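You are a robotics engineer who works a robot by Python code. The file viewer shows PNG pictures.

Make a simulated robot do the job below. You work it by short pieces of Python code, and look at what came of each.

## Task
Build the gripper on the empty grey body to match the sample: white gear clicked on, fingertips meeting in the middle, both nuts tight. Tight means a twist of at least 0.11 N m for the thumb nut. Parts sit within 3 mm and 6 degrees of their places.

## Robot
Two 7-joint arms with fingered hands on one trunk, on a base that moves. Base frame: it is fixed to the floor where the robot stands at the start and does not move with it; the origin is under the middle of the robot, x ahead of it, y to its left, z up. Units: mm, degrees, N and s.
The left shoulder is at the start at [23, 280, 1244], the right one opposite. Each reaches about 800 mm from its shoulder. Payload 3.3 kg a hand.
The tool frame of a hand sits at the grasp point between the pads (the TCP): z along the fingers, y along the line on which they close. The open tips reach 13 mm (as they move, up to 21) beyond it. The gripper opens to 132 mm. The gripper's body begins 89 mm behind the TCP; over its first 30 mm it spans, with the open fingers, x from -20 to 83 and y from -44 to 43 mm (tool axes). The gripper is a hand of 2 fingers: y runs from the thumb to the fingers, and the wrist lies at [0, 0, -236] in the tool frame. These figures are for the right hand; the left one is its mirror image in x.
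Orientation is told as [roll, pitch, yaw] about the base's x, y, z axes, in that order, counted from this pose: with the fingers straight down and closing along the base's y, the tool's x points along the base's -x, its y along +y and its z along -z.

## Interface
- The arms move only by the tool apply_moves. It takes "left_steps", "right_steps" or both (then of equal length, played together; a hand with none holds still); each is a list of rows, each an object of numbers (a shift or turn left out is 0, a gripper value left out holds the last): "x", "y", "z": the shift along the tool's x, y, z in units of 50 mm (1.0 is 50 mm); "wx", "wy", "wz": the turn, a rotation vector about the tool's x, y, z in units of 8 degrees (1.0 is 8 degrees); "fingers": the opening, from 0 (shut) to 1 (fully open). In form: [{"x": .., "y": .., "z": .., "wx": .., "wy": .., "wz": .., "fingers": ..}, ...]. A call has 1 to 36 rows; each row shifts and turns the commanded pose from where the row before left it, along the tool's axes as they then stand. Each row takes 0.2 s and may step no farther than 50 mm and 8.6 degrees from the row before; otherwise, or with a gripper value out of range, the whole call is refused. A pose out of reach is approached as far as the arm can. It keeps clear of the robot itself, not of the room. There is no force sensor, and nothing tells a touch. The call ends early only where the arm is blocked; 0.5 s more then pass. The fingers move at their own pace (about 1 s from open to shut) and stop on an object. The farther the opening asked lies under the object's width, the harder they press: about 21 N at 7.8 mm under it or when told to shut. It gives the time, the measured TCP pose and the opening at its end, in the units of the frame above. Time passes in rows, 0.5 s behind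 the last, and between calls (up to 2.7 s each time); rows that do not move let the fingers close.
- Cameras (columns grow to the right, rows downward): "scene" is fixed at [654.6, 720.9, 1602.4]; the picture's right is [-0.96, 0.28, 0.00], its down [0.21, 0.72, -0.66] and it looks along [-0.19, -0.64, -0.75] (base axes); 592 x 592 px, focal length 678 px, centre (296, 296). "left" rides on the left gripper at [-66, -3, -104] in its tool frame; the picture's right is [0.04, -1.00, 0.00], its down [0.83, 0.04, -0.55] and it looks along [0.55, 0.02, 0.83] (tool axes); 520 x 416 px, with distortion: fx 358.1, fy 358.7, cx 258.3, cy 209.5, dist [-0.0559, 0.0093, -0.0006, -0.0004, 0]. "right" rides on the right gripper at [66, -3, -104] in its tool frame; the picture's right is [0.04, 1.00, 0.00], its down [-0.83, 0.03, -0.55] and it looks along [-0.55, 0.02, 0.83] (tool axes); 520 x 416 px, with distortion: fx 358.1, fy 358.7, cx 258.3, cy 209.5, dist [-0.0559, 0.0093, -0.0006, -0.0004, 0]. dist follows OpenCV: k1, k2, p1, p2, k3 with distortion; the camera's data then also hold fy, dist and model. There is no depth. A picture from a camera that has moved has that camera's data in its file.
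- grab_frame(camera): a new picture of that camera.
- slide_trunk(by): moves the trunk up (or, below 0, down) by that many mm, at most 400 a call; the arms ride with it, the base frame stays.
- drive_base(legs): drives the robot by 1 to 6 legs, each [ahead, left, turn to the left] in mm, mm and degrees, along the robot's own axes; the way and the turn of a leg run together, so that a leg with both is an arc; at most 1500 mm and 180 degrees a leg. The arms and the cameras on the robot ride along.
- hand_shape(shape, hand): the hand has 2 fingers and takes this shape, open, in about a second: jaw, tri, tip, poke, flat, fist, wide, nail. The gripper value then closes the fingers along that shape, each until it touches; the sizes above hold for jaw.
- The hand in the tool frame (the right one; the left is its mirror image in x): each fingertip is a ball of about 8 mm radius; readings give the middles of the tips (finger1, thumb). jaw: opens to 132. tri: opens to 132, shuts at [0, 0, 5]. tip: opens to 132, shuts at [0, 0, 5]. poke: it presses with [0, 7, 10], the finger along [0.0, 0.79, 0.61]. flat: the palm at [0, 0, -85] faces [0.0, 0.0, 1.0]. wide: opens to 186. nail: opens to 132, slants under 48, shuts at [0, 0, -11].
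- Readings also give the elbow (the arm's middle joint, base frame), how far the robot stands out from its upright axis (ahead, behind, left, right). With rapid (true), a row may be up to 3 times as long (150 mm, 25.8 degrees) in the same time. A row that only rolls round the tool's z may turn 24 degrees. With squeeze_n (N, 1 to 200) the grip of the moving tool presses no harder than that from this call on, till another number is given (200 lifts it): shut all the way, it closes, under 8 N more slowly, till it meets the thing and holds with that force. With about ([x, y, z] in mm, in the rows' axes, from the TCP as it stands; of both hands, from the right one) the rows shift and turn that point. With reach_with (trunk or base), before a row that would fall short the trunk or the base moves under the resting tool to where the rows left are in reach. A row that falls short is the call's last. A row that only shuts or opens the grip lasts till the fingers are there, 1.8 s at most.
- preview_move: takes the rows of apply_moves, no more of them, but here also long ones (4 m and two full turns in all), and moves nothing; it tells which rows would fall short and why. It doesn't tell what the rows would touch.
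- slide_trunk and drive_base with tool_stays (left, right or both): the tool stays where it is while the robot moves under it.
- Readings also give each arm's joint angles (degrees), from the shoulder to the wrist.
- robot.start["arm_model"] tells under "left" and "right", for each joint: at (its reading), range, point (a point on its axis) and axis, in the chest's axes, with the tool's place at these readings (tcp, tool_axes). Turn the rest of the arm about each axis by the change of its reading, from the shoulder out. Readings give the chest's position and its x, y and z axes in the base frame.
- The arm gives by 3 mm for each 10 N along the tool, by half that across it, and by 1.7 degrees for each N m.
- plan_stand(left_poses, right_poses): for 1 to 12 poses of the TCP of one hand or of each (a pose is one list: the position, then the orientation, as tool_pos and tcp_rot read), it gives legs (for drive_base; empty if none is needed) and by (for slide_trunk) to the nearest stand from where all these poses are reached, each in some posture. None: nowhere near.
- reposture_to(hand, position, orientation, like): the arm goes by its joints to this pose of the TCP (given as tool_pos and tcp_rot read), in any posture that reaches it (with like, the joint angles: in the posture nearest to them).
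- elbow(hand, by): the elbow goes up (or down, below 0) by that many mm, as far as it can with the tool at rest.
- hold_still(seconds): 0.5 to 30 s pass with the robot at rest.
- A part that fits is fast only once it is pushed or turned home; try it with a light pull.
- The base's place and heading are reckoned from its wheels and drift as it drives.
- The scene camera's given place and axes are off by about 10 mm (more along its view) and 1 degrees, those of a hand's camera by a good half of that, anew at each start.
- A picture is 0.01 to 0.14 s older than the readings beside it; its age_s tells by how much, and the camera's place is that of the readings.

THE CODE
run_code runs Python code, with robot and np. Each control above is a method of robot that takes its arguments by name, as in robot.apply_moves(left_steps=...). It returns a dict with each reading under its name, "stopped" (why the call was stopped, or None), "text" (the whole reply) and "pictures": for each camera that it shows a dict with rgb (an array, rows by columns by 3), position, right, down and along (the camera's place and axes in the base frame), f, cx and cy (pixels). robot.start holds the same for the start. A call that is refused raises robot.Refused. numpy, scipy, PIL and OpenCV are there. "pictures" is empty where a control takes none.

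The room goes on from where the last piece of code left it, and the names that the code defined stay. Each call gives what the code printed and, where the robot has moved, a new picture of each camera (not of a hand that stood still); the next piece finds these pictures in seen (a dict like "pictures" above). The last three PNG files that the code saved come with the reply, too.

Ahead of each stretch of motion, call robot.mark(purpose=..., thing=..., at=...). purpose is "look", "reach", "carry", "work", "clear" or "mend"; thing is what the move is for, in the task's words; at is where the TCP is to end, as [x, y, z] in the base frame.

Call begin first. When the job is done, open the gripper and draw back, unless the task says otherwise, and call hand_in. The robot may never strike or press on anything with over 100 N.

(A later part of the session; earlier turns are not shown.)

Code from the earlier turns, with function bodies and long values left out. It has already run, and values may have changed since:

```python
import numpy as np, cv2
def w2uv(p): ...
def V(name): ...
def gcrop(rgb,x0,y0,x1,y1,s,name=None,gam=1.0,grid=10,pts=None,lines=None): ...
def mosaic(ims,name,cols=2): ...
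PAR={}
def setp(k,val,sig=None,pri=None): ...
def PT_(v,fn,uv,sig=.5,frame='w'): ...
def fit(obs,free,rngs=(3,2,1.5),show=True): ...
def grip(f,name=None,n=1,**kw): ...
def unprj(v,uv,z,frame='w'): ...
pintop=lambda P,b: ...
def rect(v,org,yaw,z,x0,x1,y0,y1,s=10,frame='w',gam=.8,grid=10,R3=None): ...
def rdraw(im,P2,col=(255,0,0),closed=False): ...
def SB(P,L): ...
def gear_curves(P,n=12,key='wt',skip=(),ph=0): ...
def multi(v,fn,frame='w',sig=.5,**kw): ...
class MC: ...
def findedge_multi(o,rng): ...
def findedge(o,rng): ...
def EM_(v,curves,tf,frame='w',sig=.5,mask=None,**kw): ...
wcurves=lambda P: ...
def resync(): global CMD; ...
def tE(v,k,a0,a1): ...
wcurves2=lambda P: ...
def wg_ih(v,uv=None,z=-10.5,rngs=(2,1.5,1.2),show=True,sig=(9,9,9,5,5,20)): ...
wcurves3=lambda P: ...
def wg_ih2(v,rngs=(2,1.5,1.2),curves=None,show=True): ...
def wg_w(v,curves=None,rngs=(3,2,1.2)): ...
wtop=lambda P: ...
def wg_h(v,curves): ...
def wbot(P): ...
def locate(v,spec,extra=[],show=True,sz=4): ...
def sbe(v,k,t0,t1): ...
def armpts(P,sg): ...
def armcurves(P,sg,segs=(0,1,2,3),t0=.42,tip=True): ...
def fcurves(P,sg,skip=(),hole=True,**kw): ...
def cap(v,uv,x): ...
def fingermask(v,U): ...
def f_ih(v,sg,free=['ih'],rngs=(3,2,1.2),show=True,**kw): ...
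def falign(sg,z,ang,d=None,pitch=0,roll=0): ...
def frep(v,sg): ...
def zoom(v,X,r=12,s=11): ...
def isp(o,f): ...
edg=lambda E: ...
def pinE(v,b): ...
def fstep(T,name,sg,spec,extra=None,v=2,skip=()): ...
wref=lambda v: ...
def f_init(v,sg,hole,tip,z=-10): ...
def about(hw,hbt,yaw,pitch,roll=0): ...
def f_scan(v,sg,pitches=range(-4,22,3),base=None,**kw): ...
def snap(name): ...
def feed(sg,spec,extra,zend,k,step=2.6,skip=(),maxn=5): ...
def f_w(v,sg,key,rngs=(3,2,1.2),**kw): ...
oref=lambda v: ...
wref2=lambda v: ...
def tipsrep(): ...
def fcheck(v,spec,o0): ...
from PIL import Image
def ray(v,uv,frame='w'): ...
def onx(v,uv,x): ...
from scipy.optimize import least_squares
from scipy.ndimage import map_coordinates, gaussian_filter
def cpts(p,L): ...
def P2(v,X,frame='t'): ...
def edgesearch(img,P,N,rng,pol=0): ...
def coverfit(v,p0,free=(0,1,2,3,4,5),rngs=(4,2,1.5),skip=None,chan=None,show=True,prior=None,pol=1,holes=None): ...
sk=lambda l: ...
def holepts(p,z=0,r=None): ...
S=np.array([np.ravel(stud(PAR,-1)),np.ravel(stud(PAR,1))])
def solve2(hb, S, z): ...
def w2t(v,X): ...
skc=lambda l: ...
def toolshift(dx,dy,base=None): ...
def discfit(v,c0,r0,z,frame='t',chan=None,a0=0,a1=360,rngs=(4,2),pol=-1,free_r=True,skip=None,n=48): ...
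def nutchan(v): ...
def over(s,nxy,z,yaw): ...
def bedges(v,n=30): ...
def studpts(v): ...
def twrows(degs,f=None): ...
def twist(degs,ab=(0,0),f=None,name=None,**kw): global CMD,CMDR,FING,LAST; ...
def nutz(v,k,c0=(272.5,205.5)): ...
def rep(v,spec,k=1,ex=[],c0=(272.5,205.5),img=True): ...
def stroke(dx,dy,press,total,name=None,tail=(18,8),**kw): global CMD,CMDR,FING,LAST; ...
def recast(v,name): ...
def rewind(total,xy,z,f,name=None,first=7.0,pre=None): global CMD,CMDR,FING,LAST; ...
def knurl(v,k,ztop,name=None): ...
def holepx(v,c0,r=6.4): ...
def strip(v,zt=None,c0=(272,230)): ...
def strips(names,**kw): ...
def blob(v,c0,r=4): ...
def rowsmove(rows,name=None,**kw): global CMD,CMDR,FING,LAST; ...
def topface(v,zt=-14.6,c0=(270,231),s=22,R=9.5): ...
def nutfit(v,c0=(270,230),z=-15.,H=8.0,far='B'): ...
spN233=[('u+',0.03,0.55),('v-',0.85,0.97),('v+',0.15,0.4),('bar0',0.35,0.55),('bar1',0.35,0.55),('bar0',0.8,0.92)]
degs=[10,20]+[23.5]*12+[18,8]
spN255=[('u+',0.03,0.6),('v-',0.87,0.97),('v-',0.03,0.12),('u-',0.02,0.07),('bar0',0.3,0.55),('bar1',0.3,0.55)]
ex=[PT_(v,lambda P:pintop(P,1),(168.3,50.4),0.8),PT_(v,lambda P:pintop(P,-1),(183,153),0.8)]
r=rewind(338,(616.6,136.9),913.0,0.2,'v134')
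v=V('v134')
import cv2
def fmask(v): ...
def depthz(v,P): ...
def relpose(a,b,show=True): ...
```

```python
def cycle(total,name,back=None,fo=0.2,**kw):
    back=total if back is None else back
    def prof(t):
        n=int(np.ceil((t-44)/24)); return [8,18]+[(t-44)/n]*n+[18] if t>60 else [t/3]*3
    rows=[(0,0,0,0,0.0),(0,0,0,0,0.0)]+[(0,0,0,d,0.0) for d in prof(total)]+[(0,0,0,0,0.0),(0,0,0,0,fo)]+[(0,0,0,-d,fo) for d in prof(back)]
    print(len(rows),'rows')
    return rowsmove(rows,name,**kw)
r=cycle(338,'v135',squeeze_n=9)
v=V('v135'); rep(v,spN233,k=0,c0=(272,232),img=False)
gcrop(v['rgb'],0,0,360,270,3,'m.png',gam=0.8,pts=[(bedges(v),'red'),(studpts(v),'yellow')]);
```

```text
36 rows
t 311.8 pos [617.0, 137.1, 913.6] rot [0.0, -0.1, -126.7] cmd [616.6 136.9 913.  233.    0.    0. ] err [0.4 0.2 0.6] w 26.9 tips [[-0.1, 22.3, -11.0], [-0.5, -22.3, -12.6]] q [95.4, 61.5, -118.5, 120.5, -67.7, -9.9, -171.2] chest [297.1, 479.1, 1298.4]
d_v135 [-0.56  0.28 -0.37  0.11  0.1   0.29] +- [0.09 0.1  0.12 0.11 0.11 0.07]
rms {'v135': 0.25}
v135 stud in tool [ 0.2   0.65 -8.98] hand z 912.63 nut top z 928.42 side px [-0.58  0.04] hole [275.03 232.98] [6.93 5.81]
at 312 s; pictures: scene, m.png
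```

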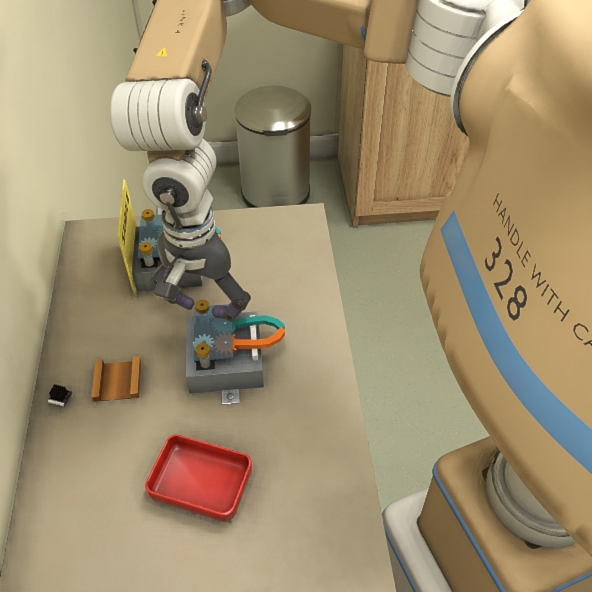

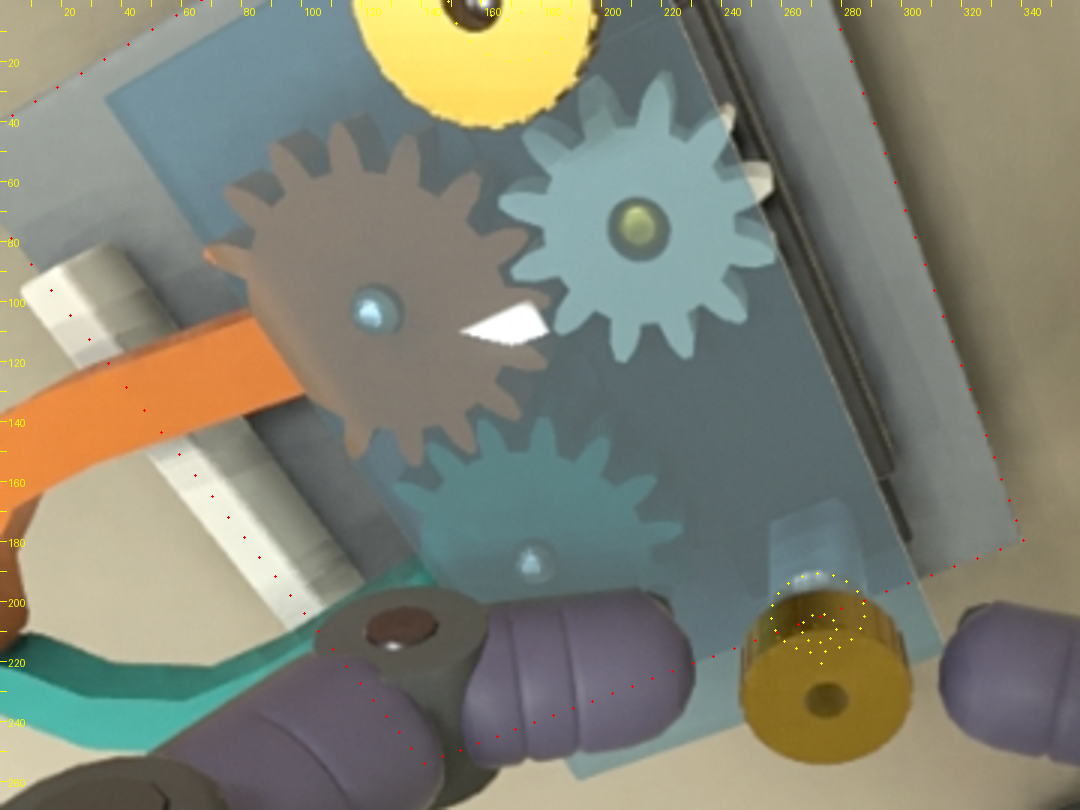

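```python
r=cycle(338,'v136')
v=V('v136'); rep(v,spN233,k=0,c0=(273,232),img=False)
gcrop(v['rgb'],0,0,360,270,3,'m.png',gam=0.8,pts=[(bedges(v),'red'),(studpts(v),'yellow')]);
```

```text
36 rows
t 320.9 pos [617.1, 136.8, 913.2] rot [0.1, -0.2, -126.6] cmd [616.6 136.9 913.  233.    0.    0. ] err [ 0.5 -0.1  0.2] w 26.0 tips [[-0.5, 21.1, -11.0], [-0.5, -22.3, -12.6]] q [98.0, 61.1, -120.8, 121.3, -67.4, -9.3, -170.1] chest [296.6, 478.6, 1294.6]
d_v136 [-0.74  0.06 -0.86  0.03  0.07  0.17] +- [0.09 0.1  0.12 0.11 0.11 0.07]
rms {'v136': 0.25}
v136 stud in tool [ 0.47  0.67 -9.47] hand z 912.14 nut top z 927.84 side px [-0.93  0.06] hole [275.51 232.11] [6.88 5.8 ]
at 321 s; pictures: scene, m.png
```

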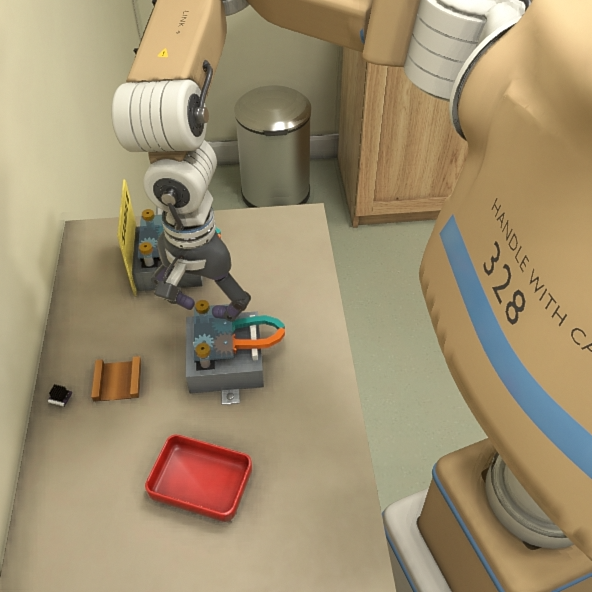

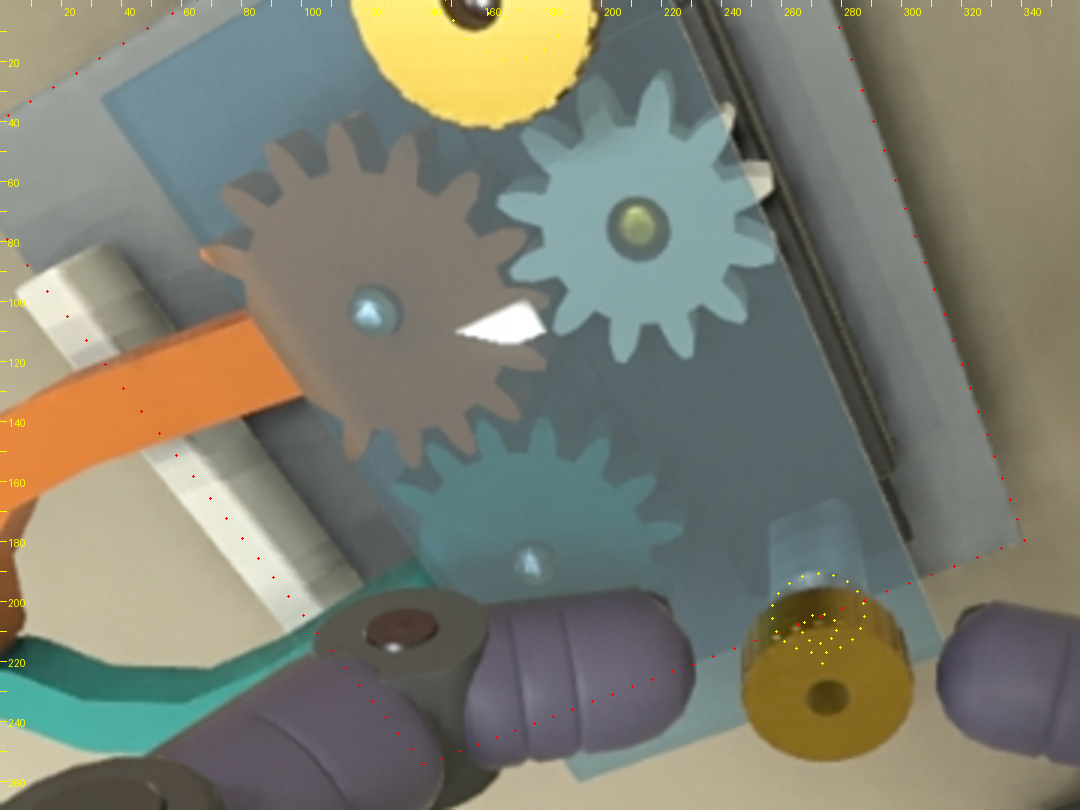

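```python
def prof(t):
    n=int(np.ceil((t-44)/24)); return [8,18]+[(t-44)/n]*n+[18]
rows=[(0,0,-0.45,0,0.2),(0,0,0,0,0.0)]+[(0,0,0,d,0.0) for d in prof(338)]+[(0,0,0,0,0.0),(0,0,0,0,0.2)]+[(0,0,0,-d,0.2) for d in prof(338)]
r=rowsmove(rows,'v137')
v=V('v137'); rep(v,spN233,k=0,c0=(273,231),img=False)
gcrop(v['rgb'],0,0,360,270,3,'m.png',gam=0.8,pts=[(bedges(v),'red'),(studpts(v),'yellow')]);
NUTTOP=928
strips(['v134','v135','v136','v137'])
```

```text
t 330.2 pos [617.2, 136.9, 913.1] rot [0.0, -0.1, -126.6] cmd [616.6  136.9  913.45 233.     0.     0.  ] err [ 0.6   0.   -0.35] w 25.3 tips [[-0.5, 21.1, -11.0], [-0.5, -22.3, -12.6]] q [97.1, 61.3, -120.2, 120.8, -67.2, -9.5, -170.7] chest [295.6, 478.8, 1297.1]
d_v137 [ 0.27  0.1  -0.18  0.08  0.06  0.13] +- [0.09 0.1  0.12 0.11 0.11 0.07]
rms {'v137': 0.29}
v137 stud in tool [-0.16 -0.12 -8.33] hand z 913.28 nut top z 927.1 side px [-0.63  0.05] hole [272.36 230.12] [6.87 5.68]
v134 phase top/side [(np.float64(3.9), np.float64(3.7)), (np.float64(12.2), np.float64(1.8))] [ -0.62   0.27 -14.8 ]
v135 phase top/side [(np.float64(13.5), np.float64(0.9)), (np.float64(6.5), np.float64(1.7))] [ -0.52   0.91 -14.8 ]
v136 phase top/side [(np.float64(12.8), np.float64(10.1)), (np.float64(4.7), np.float64(1.2))] [ -0.17   1.04 -14.8 ]
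v137 phase top/side [(np.float64(7.3), np.float64(2.7)), (np.float64(14.8), np.float64(2.0))] [  0.25   0.03 -14.35]
at 330 s; pictures: scene, m.png, m2.png
```

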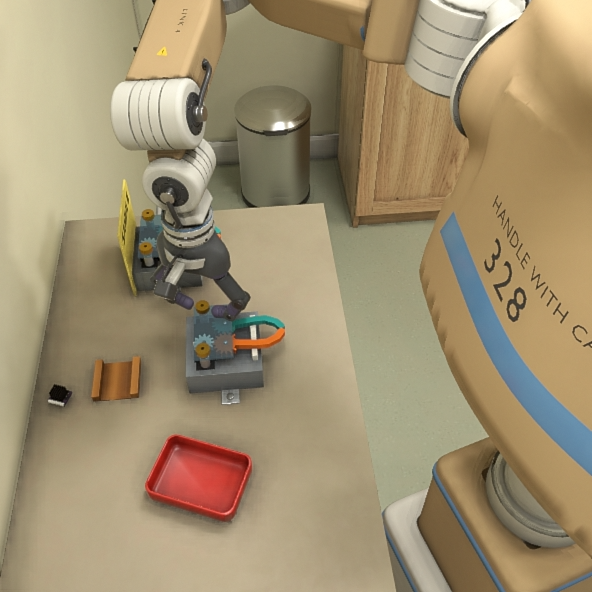

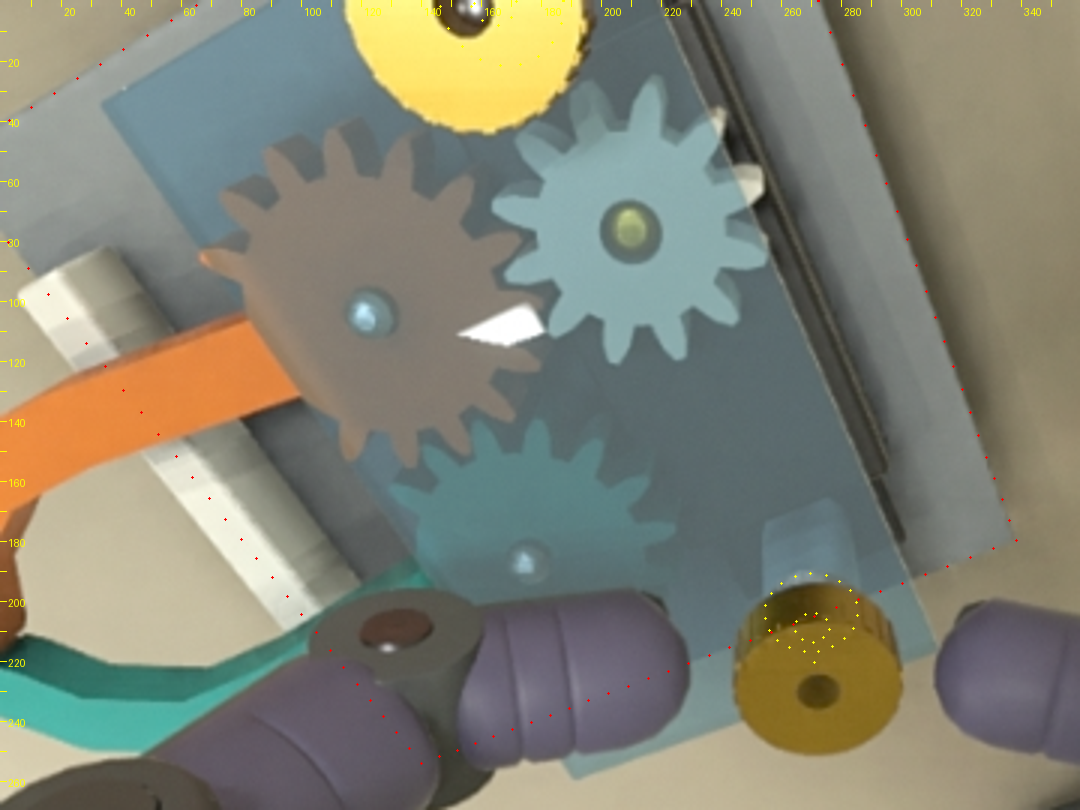

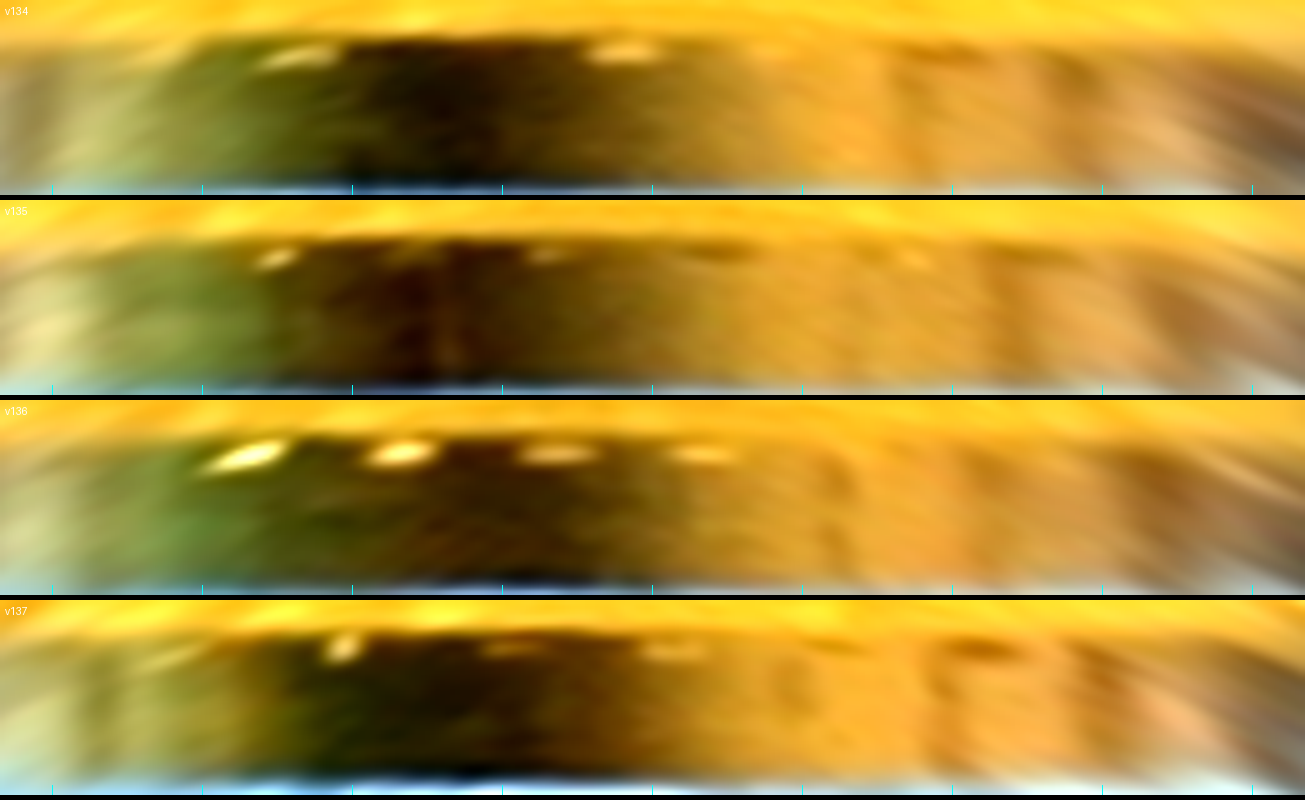

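```python
NUTTOP=927.0
r=rowsmove([(-0.45,0,0.8,0,0.2),(0,0,0,0,0.0),(0,0,0,0,0.0)],'v138',squeeze_n=10)
r=rowsmove([(0,0,0,d,0.0) for d in [8,18,23.5,23.5,23.5,23.5,23,18,11.5]],'v139')
strips(['v137','v138','v139'])
mosaic([gcrop(V(n)['rgb'],200,170,340,270,6,gam=0.8) for n in ('v138','v139')],'m.png',2)
```

```text
t 331.6 pos [617.0, 136.6, 911.8] rot [-0.1, -0.1, -126.6] cmd [616.33 136.54 912.65 233.     0.     0.  ] err [ 0.67  0.06 -0.85] w 13.2 tips [[0.7, 13.0, -10.8], [-0.6, -14.8, -11.7]] q [97.0, 61.4, -120.2, 120.8, -67.1, -9.6, -170.7] chest [296.0, 478.4, 1297.1]
t 333.9 pos [617.1, 137.3, 912.6] rot [0.2, 0.0, 60.8] cmd [616.33 136.54 912.65  60.5    0.     0.  ] err [ 0.77  0.76 -0.05] w 8.9 tips [[0.4, 10.8, -11.8], [0.5, -13.1, -13.1]] q [91.4, 62.8, -112.1, 120.5, -71.3, -10.2, 1.0] chest [296.9, 478.7, 1294.6]
v137 phase top/side [(np.float64(6.9), np.float64(3.1)), (np.float64(0.3), np.float64(1.9))] [ -0.49   0.12 -13.35]
v138 phase top/side [(np.float64(7.5), np.float64(5.1)), (np.float64(14.4), np.float64(1.9))] [ -0.03   0.03 -14.15]
v139 phase top/side [(np.float64(3.1), np.float64(9.7)), (np.float64(7.9), np.float64(1.3))] [ -1.01  -0.75 -14.15]
at 334 s; pictures: scene, right, m2.png, m.png
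```

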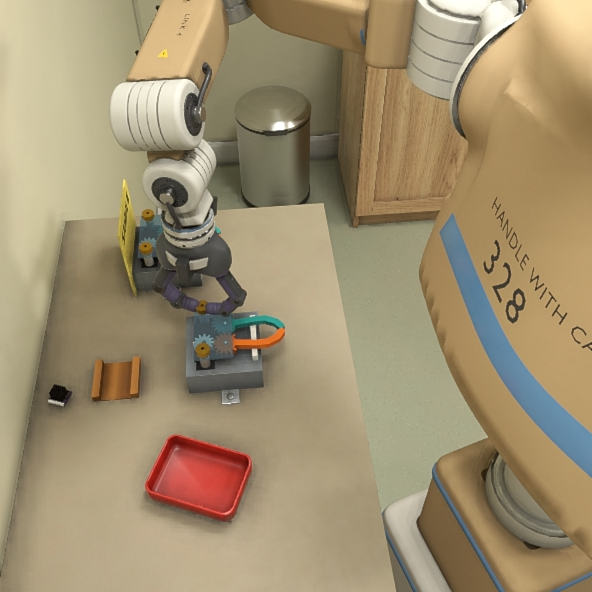

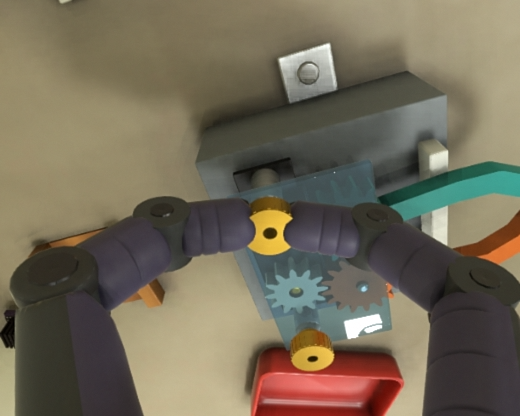

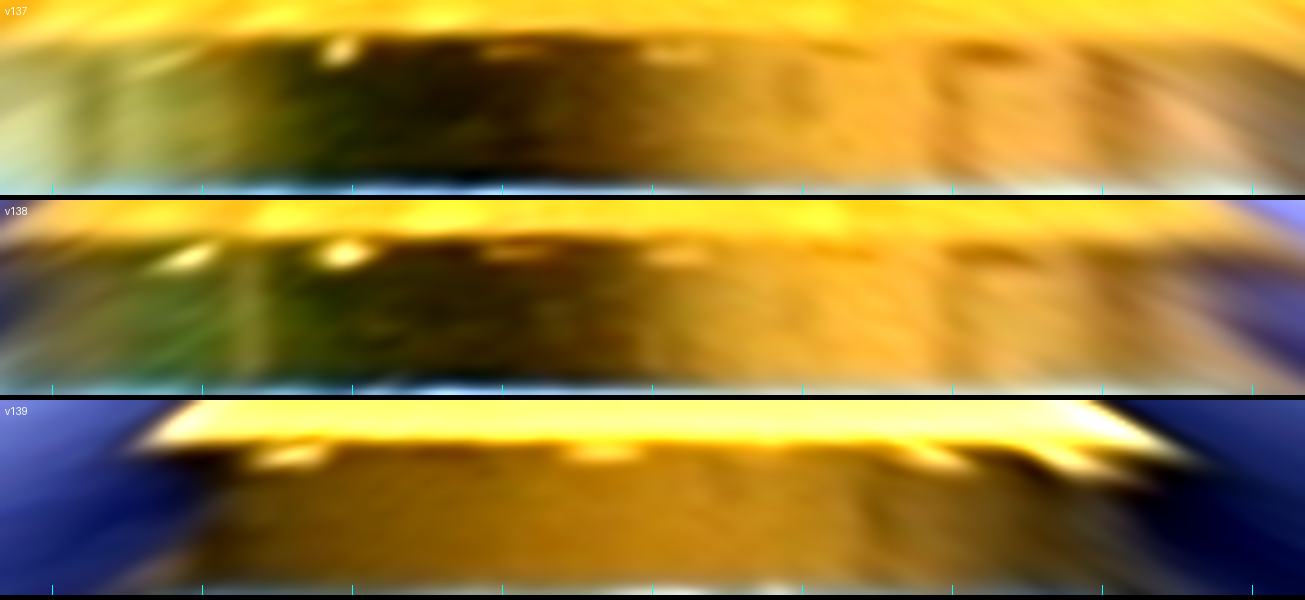

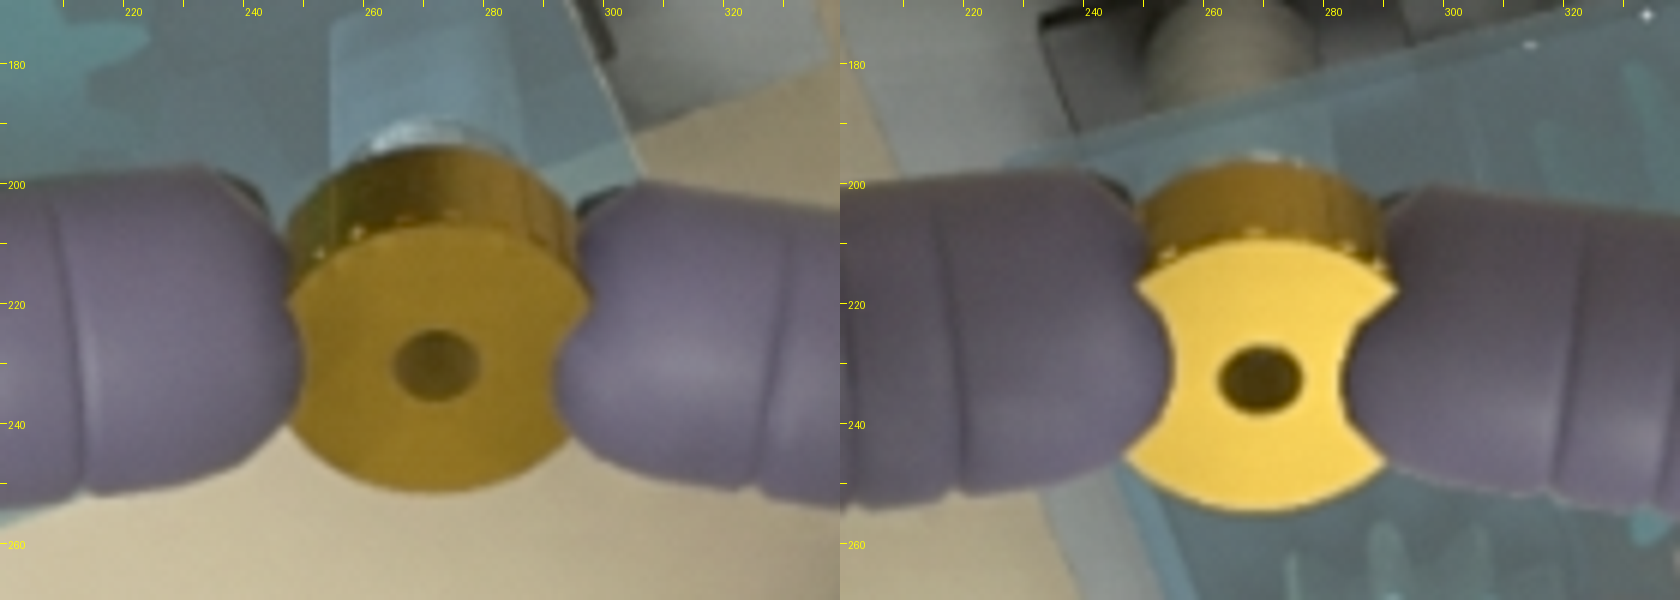

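```python
r=grip(0.0,n=2,squeeze_n=200,name='v140')
r=rowsmove([(-0.8,0,0,4,0.0),(0,0,0,6,0.0)],'v141')
strips(['v139','v140','v141'])
mosaic([gcrop(V(n)['rgb'],200,170,340,270,6,gam=0.8) for n in ('v140','v141')],'m.png',2)
relpose('v139','v140'); relpose('v140','v141');
```

```text
t 334.4 pos [616.9, 137.3, 912.9] rot [0.3, 0.0, 60.8] cmd [616.33 136.54 912.65  60.5    0.     0.  ] err [0.57 0.76 0.25] w 7.4 tips [[-0.2, 10.5, -12.7], [0.5, -13.1, -13.1]] q [91.4, 62.8, -112.1, 120.5, -71.3, -10.0, 1.1] chest [297.0, 478.7, 1294.6]
t 335.6 pos [617.0, 137.5, 913.0] rot [0.4, 0.0, 50.9] cmd [616.72 137.24 912.65  50.5    0.     0.  ] err [0.28 0.26 0.35] w 6.4 tips [[-0.2, 10.5, -12.7], [0.5, -11.8, -12.3]] q [90.8, 62.9, -111.1, 120.4, -71.7, -10.0, 10.9] chest [296.6, 478.4, 1294.6]
v139 phase top/side [(np.float64(3.1), np.float64(9.7)), (np.float64(7.9), np.float64(1.3))] [ -1.01  -0.75 -14.15]
v140 phase top/side [(np.float64(3.8), np.float64(4.7)), (np.float64(7.4), np.float64(0.8))] [ -0.93  -0.96 -14.15]
v141 phase top/side [(np.float64(14.8), np.float64(4.3)), (np.float64(5.6), np.float64(1.1))] [ -0.8   -0.82 -14.15]
v139 -> v140 hand moved (tool) [ 0.1   0.21 -0.24] tilt [-0.12 -0.03] yaw change -0.077 commanded 0.0 excess -0.077
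v140 -> v141 hand moved (tool) [-0.29 -0.33 -0.49] tilt [-0.03  0.02] yaw change -9.765 commanded -10.0 excess 0.235
at 336 s; pictures: scene, right, m2.png, m.png
```

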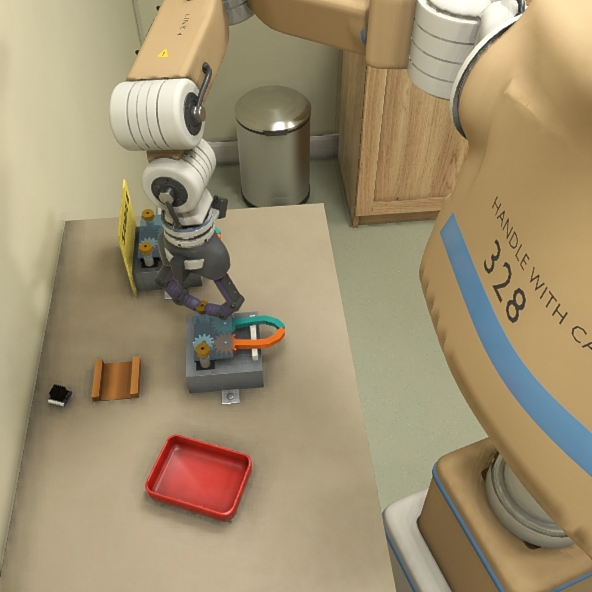

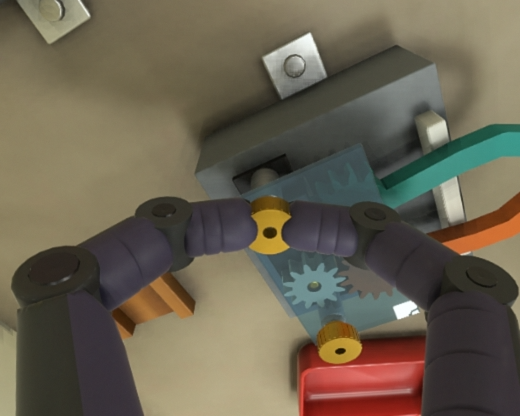

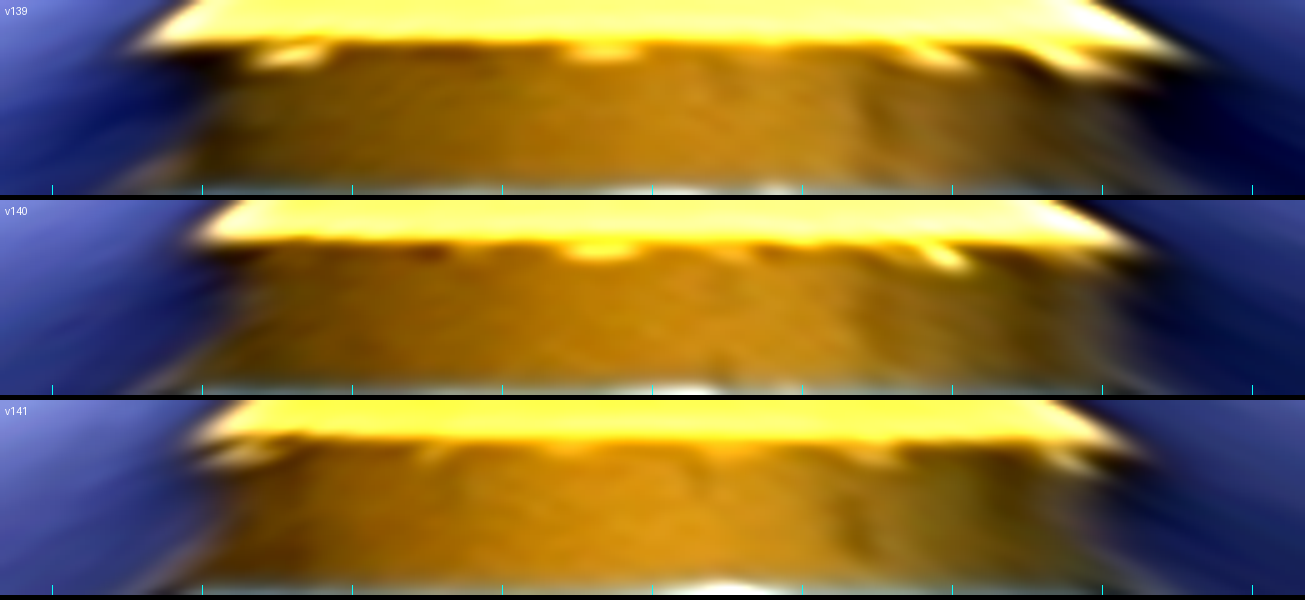

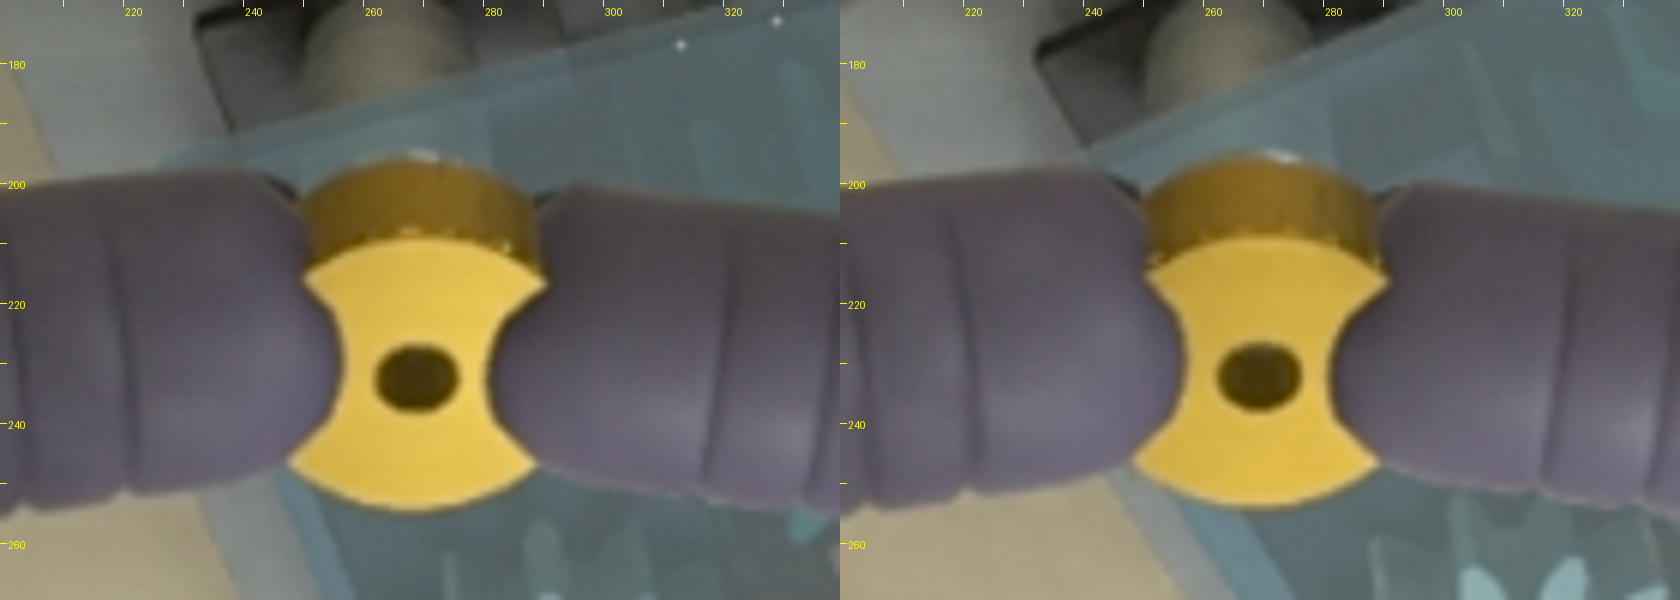

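```python
r=rowsmove([(0,0,0,4,0.0),(0,0,0,5,0.0)],'v142')
strips(['v140','v141','v142'])
mosaic([gcrop(V(n)['rgb'],200,170,340,270,6,gam=0.8) for n in ('v141','v142')],'m.png',2)
relpose('v141','v142');
```

```text
t 336.4 pos [617.2, 137.7, 913.1] rot [0.2, 0.2, 42.0] cmd [616.72 137.24 912.65  41.5    0.     0.  ] err [0.48 0.46 0.45] w 6.8 tips [[-0.2, 10.5, -12.7], [0.5, -11.8, -12.3]] q [90.2, 62.6, -110.3, 120.4, -72.3, -10.2, 20.1] chest [296.4, 478.2, 1294.6]
v140 phase top/side [(np.float64(3.8), np.float64(4.7)), (np.float64(7.4), np.float64(0.8))] [ -0.93  -0.96 -14.15]
v141 phase top/side [(np.float64(14.8), np.float64(4.3)), (np.float64(5.6), np.float64(1.1))] [ -0.8   -0.82 -14.15]
v142 phase top/side [(np.float64(8.2), np.float64(1.2)), (np.float64(4.5), np.float64(0.7))] [ -0.51  -0.76 -14.15]
v141 -> v142 hand moved (tool) [-0.26 -0.27 -0.45] tilt [0.18 0.18] yaw change -8.719 commanded -9.0 excess 0.281
at 336 s; pictures: scene, right, m2.png, m.png
```

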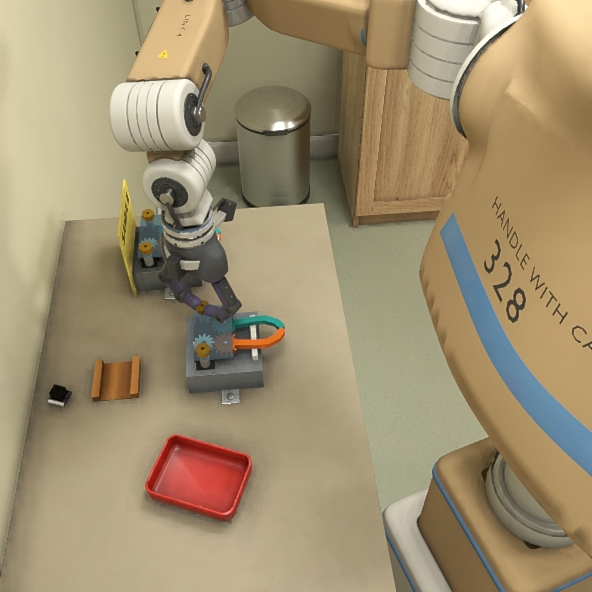

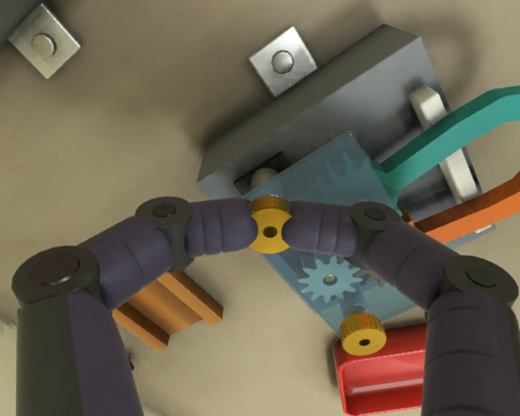

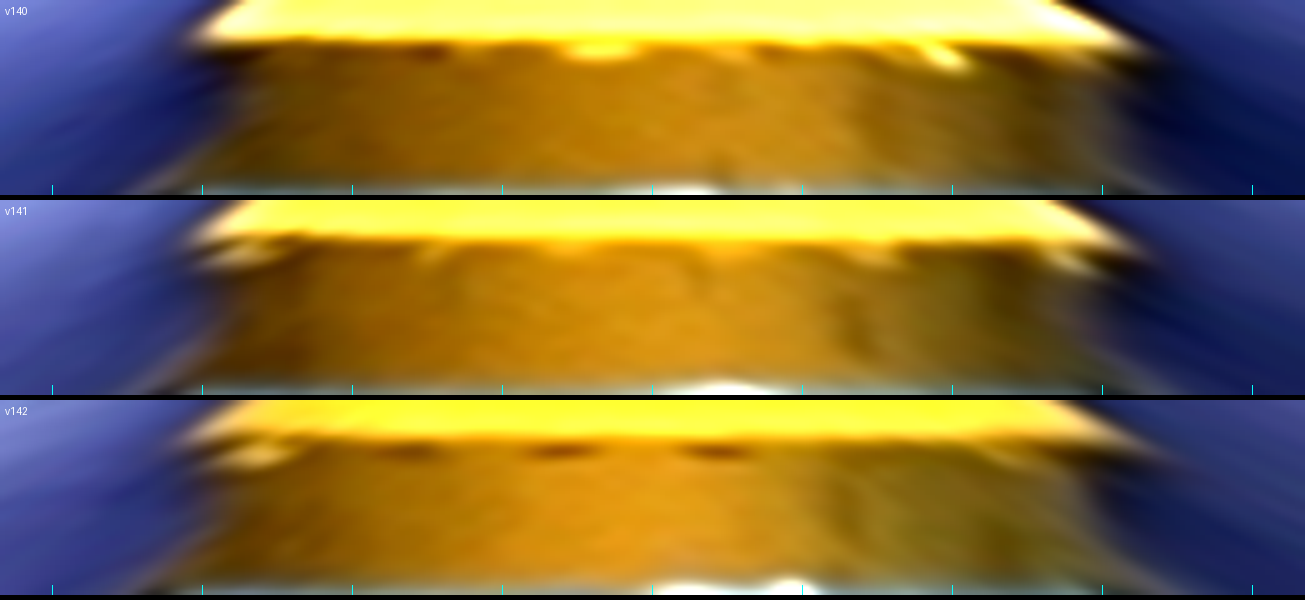

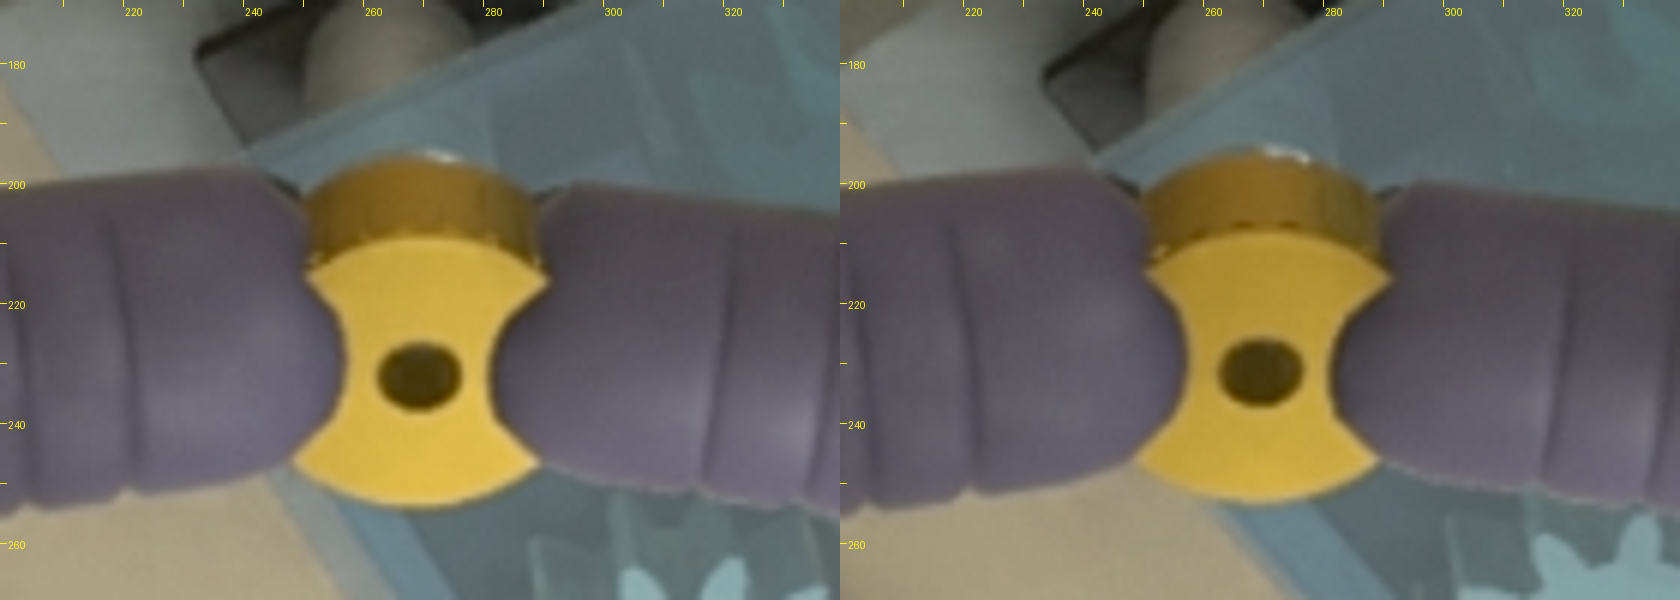

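```python
relpose('v112','v113'); relpose('v113','v114'); relpose('v139','v142'); relpose('v142','v141'); relpose('v141','v140')
def locate2(v,spec,ex=[],ysig=1.0):
    o=locate(v,spec,ex,show=False); k='d_'+v['name']
    val=PAR[k].copy(); setp(k,np.zeros(6),[1.5,1.5,1.5,.15,.15,ysig]); PAR[k]=val
    fit(o,[k],(2,1.5),show=False); print(v['name'],np.round(PAR[k],2))
sp60=[('v-',0.03,0.97),('u+',0.03,0.18),('u-',0.03,0.15),('bar0',0.03,0.15),('bar1',0.03,0.15),('u+',0.6,0.95)]
for n in ('v139','v140','v141','v142'):
    v=V(n); c,ax=holepx(v,(270,232)); cA,_=holepx(v,P2(v,[[S[1][0],S[1][1],926.9]],'w')[0],r=4)
    try: locate2(v,sp60[:5],[PT_(v,lambda P:np.array([[S[0][0],S[0][1],926.9]]),c,0.5),PT_(v,lambda P:np.array([[S[1][0],S[1][1],926.9]]),cA,0.5)])
    except Exception as e: print('ERR',e)
v=V('v142'); gcrop(v['rgb'],170,0,520,380,3,'m.png',gam=0.8,pts=[(bedges(v),'red'),(studpts(v),'yellow'),(cA[None],'cyan')]);
```

```text
v112 -> v113 hand moved (tool) [-0.05 -0.17 -0.78] tilt [0.19 0.  ] yaw change -21.896 commanded -22.0 excess 0.104
v113 -> v114 hand moved (tool) [ 0.04  0.46 -0.02] tilt [0.17 0.16] yaw change -22.324 commanded -22.5 excess 0.176
v139 -> v142 hand moved (tool) [-0.37 -0.25 -1.6 ] tilt [0.36 0.28] yaw change -18.572 commanded -19.0 excess 0.428
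v142 -> v141 hand moved (tool) [0.23 0.33 0.42] tilt [-0.18 -0.14] yaw change 8.669 commanded 9.0 excess -0.331
v141 -> v140 hand moved (tool) [0.15 0.28 0.47] tilt [-0.02  0.  ] yaw change 9.759 commanded 10.0 excess -0.241
v139 [-0.59  0.32 -0.84  0.02 -0.04  0.37]
v140 [-0.82  0.38 -0.62  0.04 -0.03  0.28]
v141 [-1.05 -0.29 -0.33  0.    0.08  0.35]
v142 [-0.79 -0.27 -0.25 -0.02  0.06  0.53]
at 336 s; pictures: m.png
```

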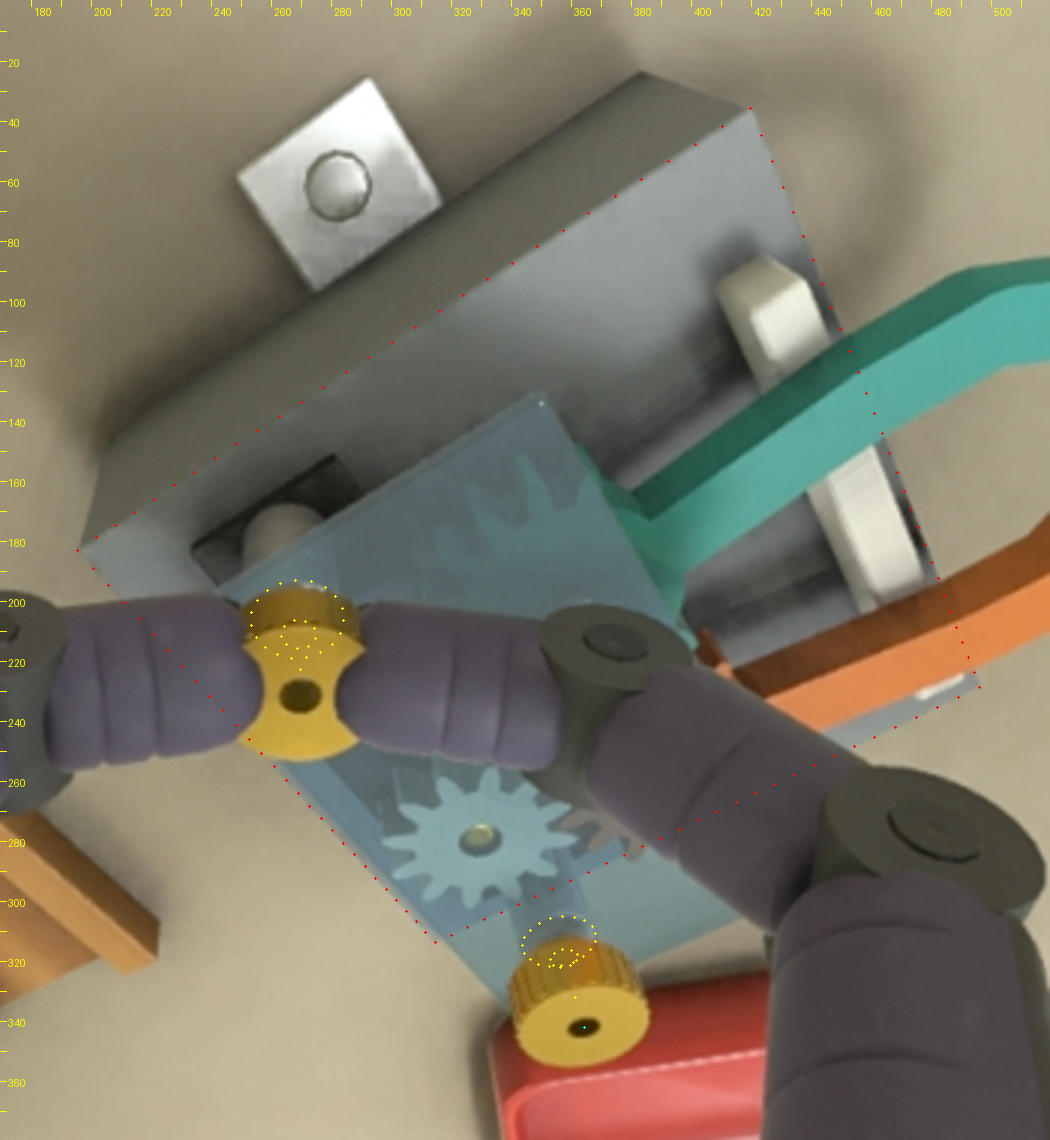

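```python
r=rowsmove([(0,0,0,4,0.0),(0,0,0,5,0.0)],'v143')
strips(['v141','v142','v143'])
mosaic([gcrop(V(n)['rgb'],200,170,340,270,6,gam=0.8) for n in ('v142','v143')],'m.png',2)
def lagB(n):
    v=V(n); c,ax=holepx(v,(270,232)); cA,_=holepx(v,P2(v,[[S[1][0],S[1][1],926.9]],'w')[0],r=4)
    locate2(v,sp60[:5],[PT_(v,lambda P:np.array([[S[0][0],S[0][1],926.9]]),c,0.5),PT_(v,lambda P:np.array([[S[1][0],S[1][1],926.9]]),cA,0.5)])
lagB('v143'); relpose('v142','v143');
```

```text
t 337.1 pos [617.3, 137.8, 913.0] rot [0.2, 0.0, 33.0] cmd [616.72 137.24 912.65  32.5    0.     0.  ] err [0.58 0.56 0.35] w 6.7 tips [[-0.2, 10.5, -12.7], [0.5, -11.8, -12.3]] q [89.6, 62.9, -109.5, 120.4, -72.5, -10.4, 28.8] chest [296.4, 478.2, 1294.7]
v141 phase top/side [(np.float64(14.8), np.float64(4.3)), (np.float64(5.6), np.float64(1.1))] [ -0.8   -0.82 -14.15]
v142 phase top/side [(np.float64(8.2), np.float64(1.2)), (np.float64(4.5), np.float64(0.7))] [ -0.51  -0.76 -14.15]
v143 phase top/side [(np.float64(13.3), np.float64(2.6)), (np.float64(4.2), np.float64(1.6))] [ -0.45  -0.76 -14.15]
v143 [-0.59 -0.18 -0.06 -0.03  0.07  0.52]
v142 -> v143 hand moved (tool) [-0.27 -0.12 -0.27] tilt [-0.01  0.08] yaw change -8.927 commanded -9.0 excess 0.073
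at 337 s; pictures: scene, right, m2.png, m.png
```

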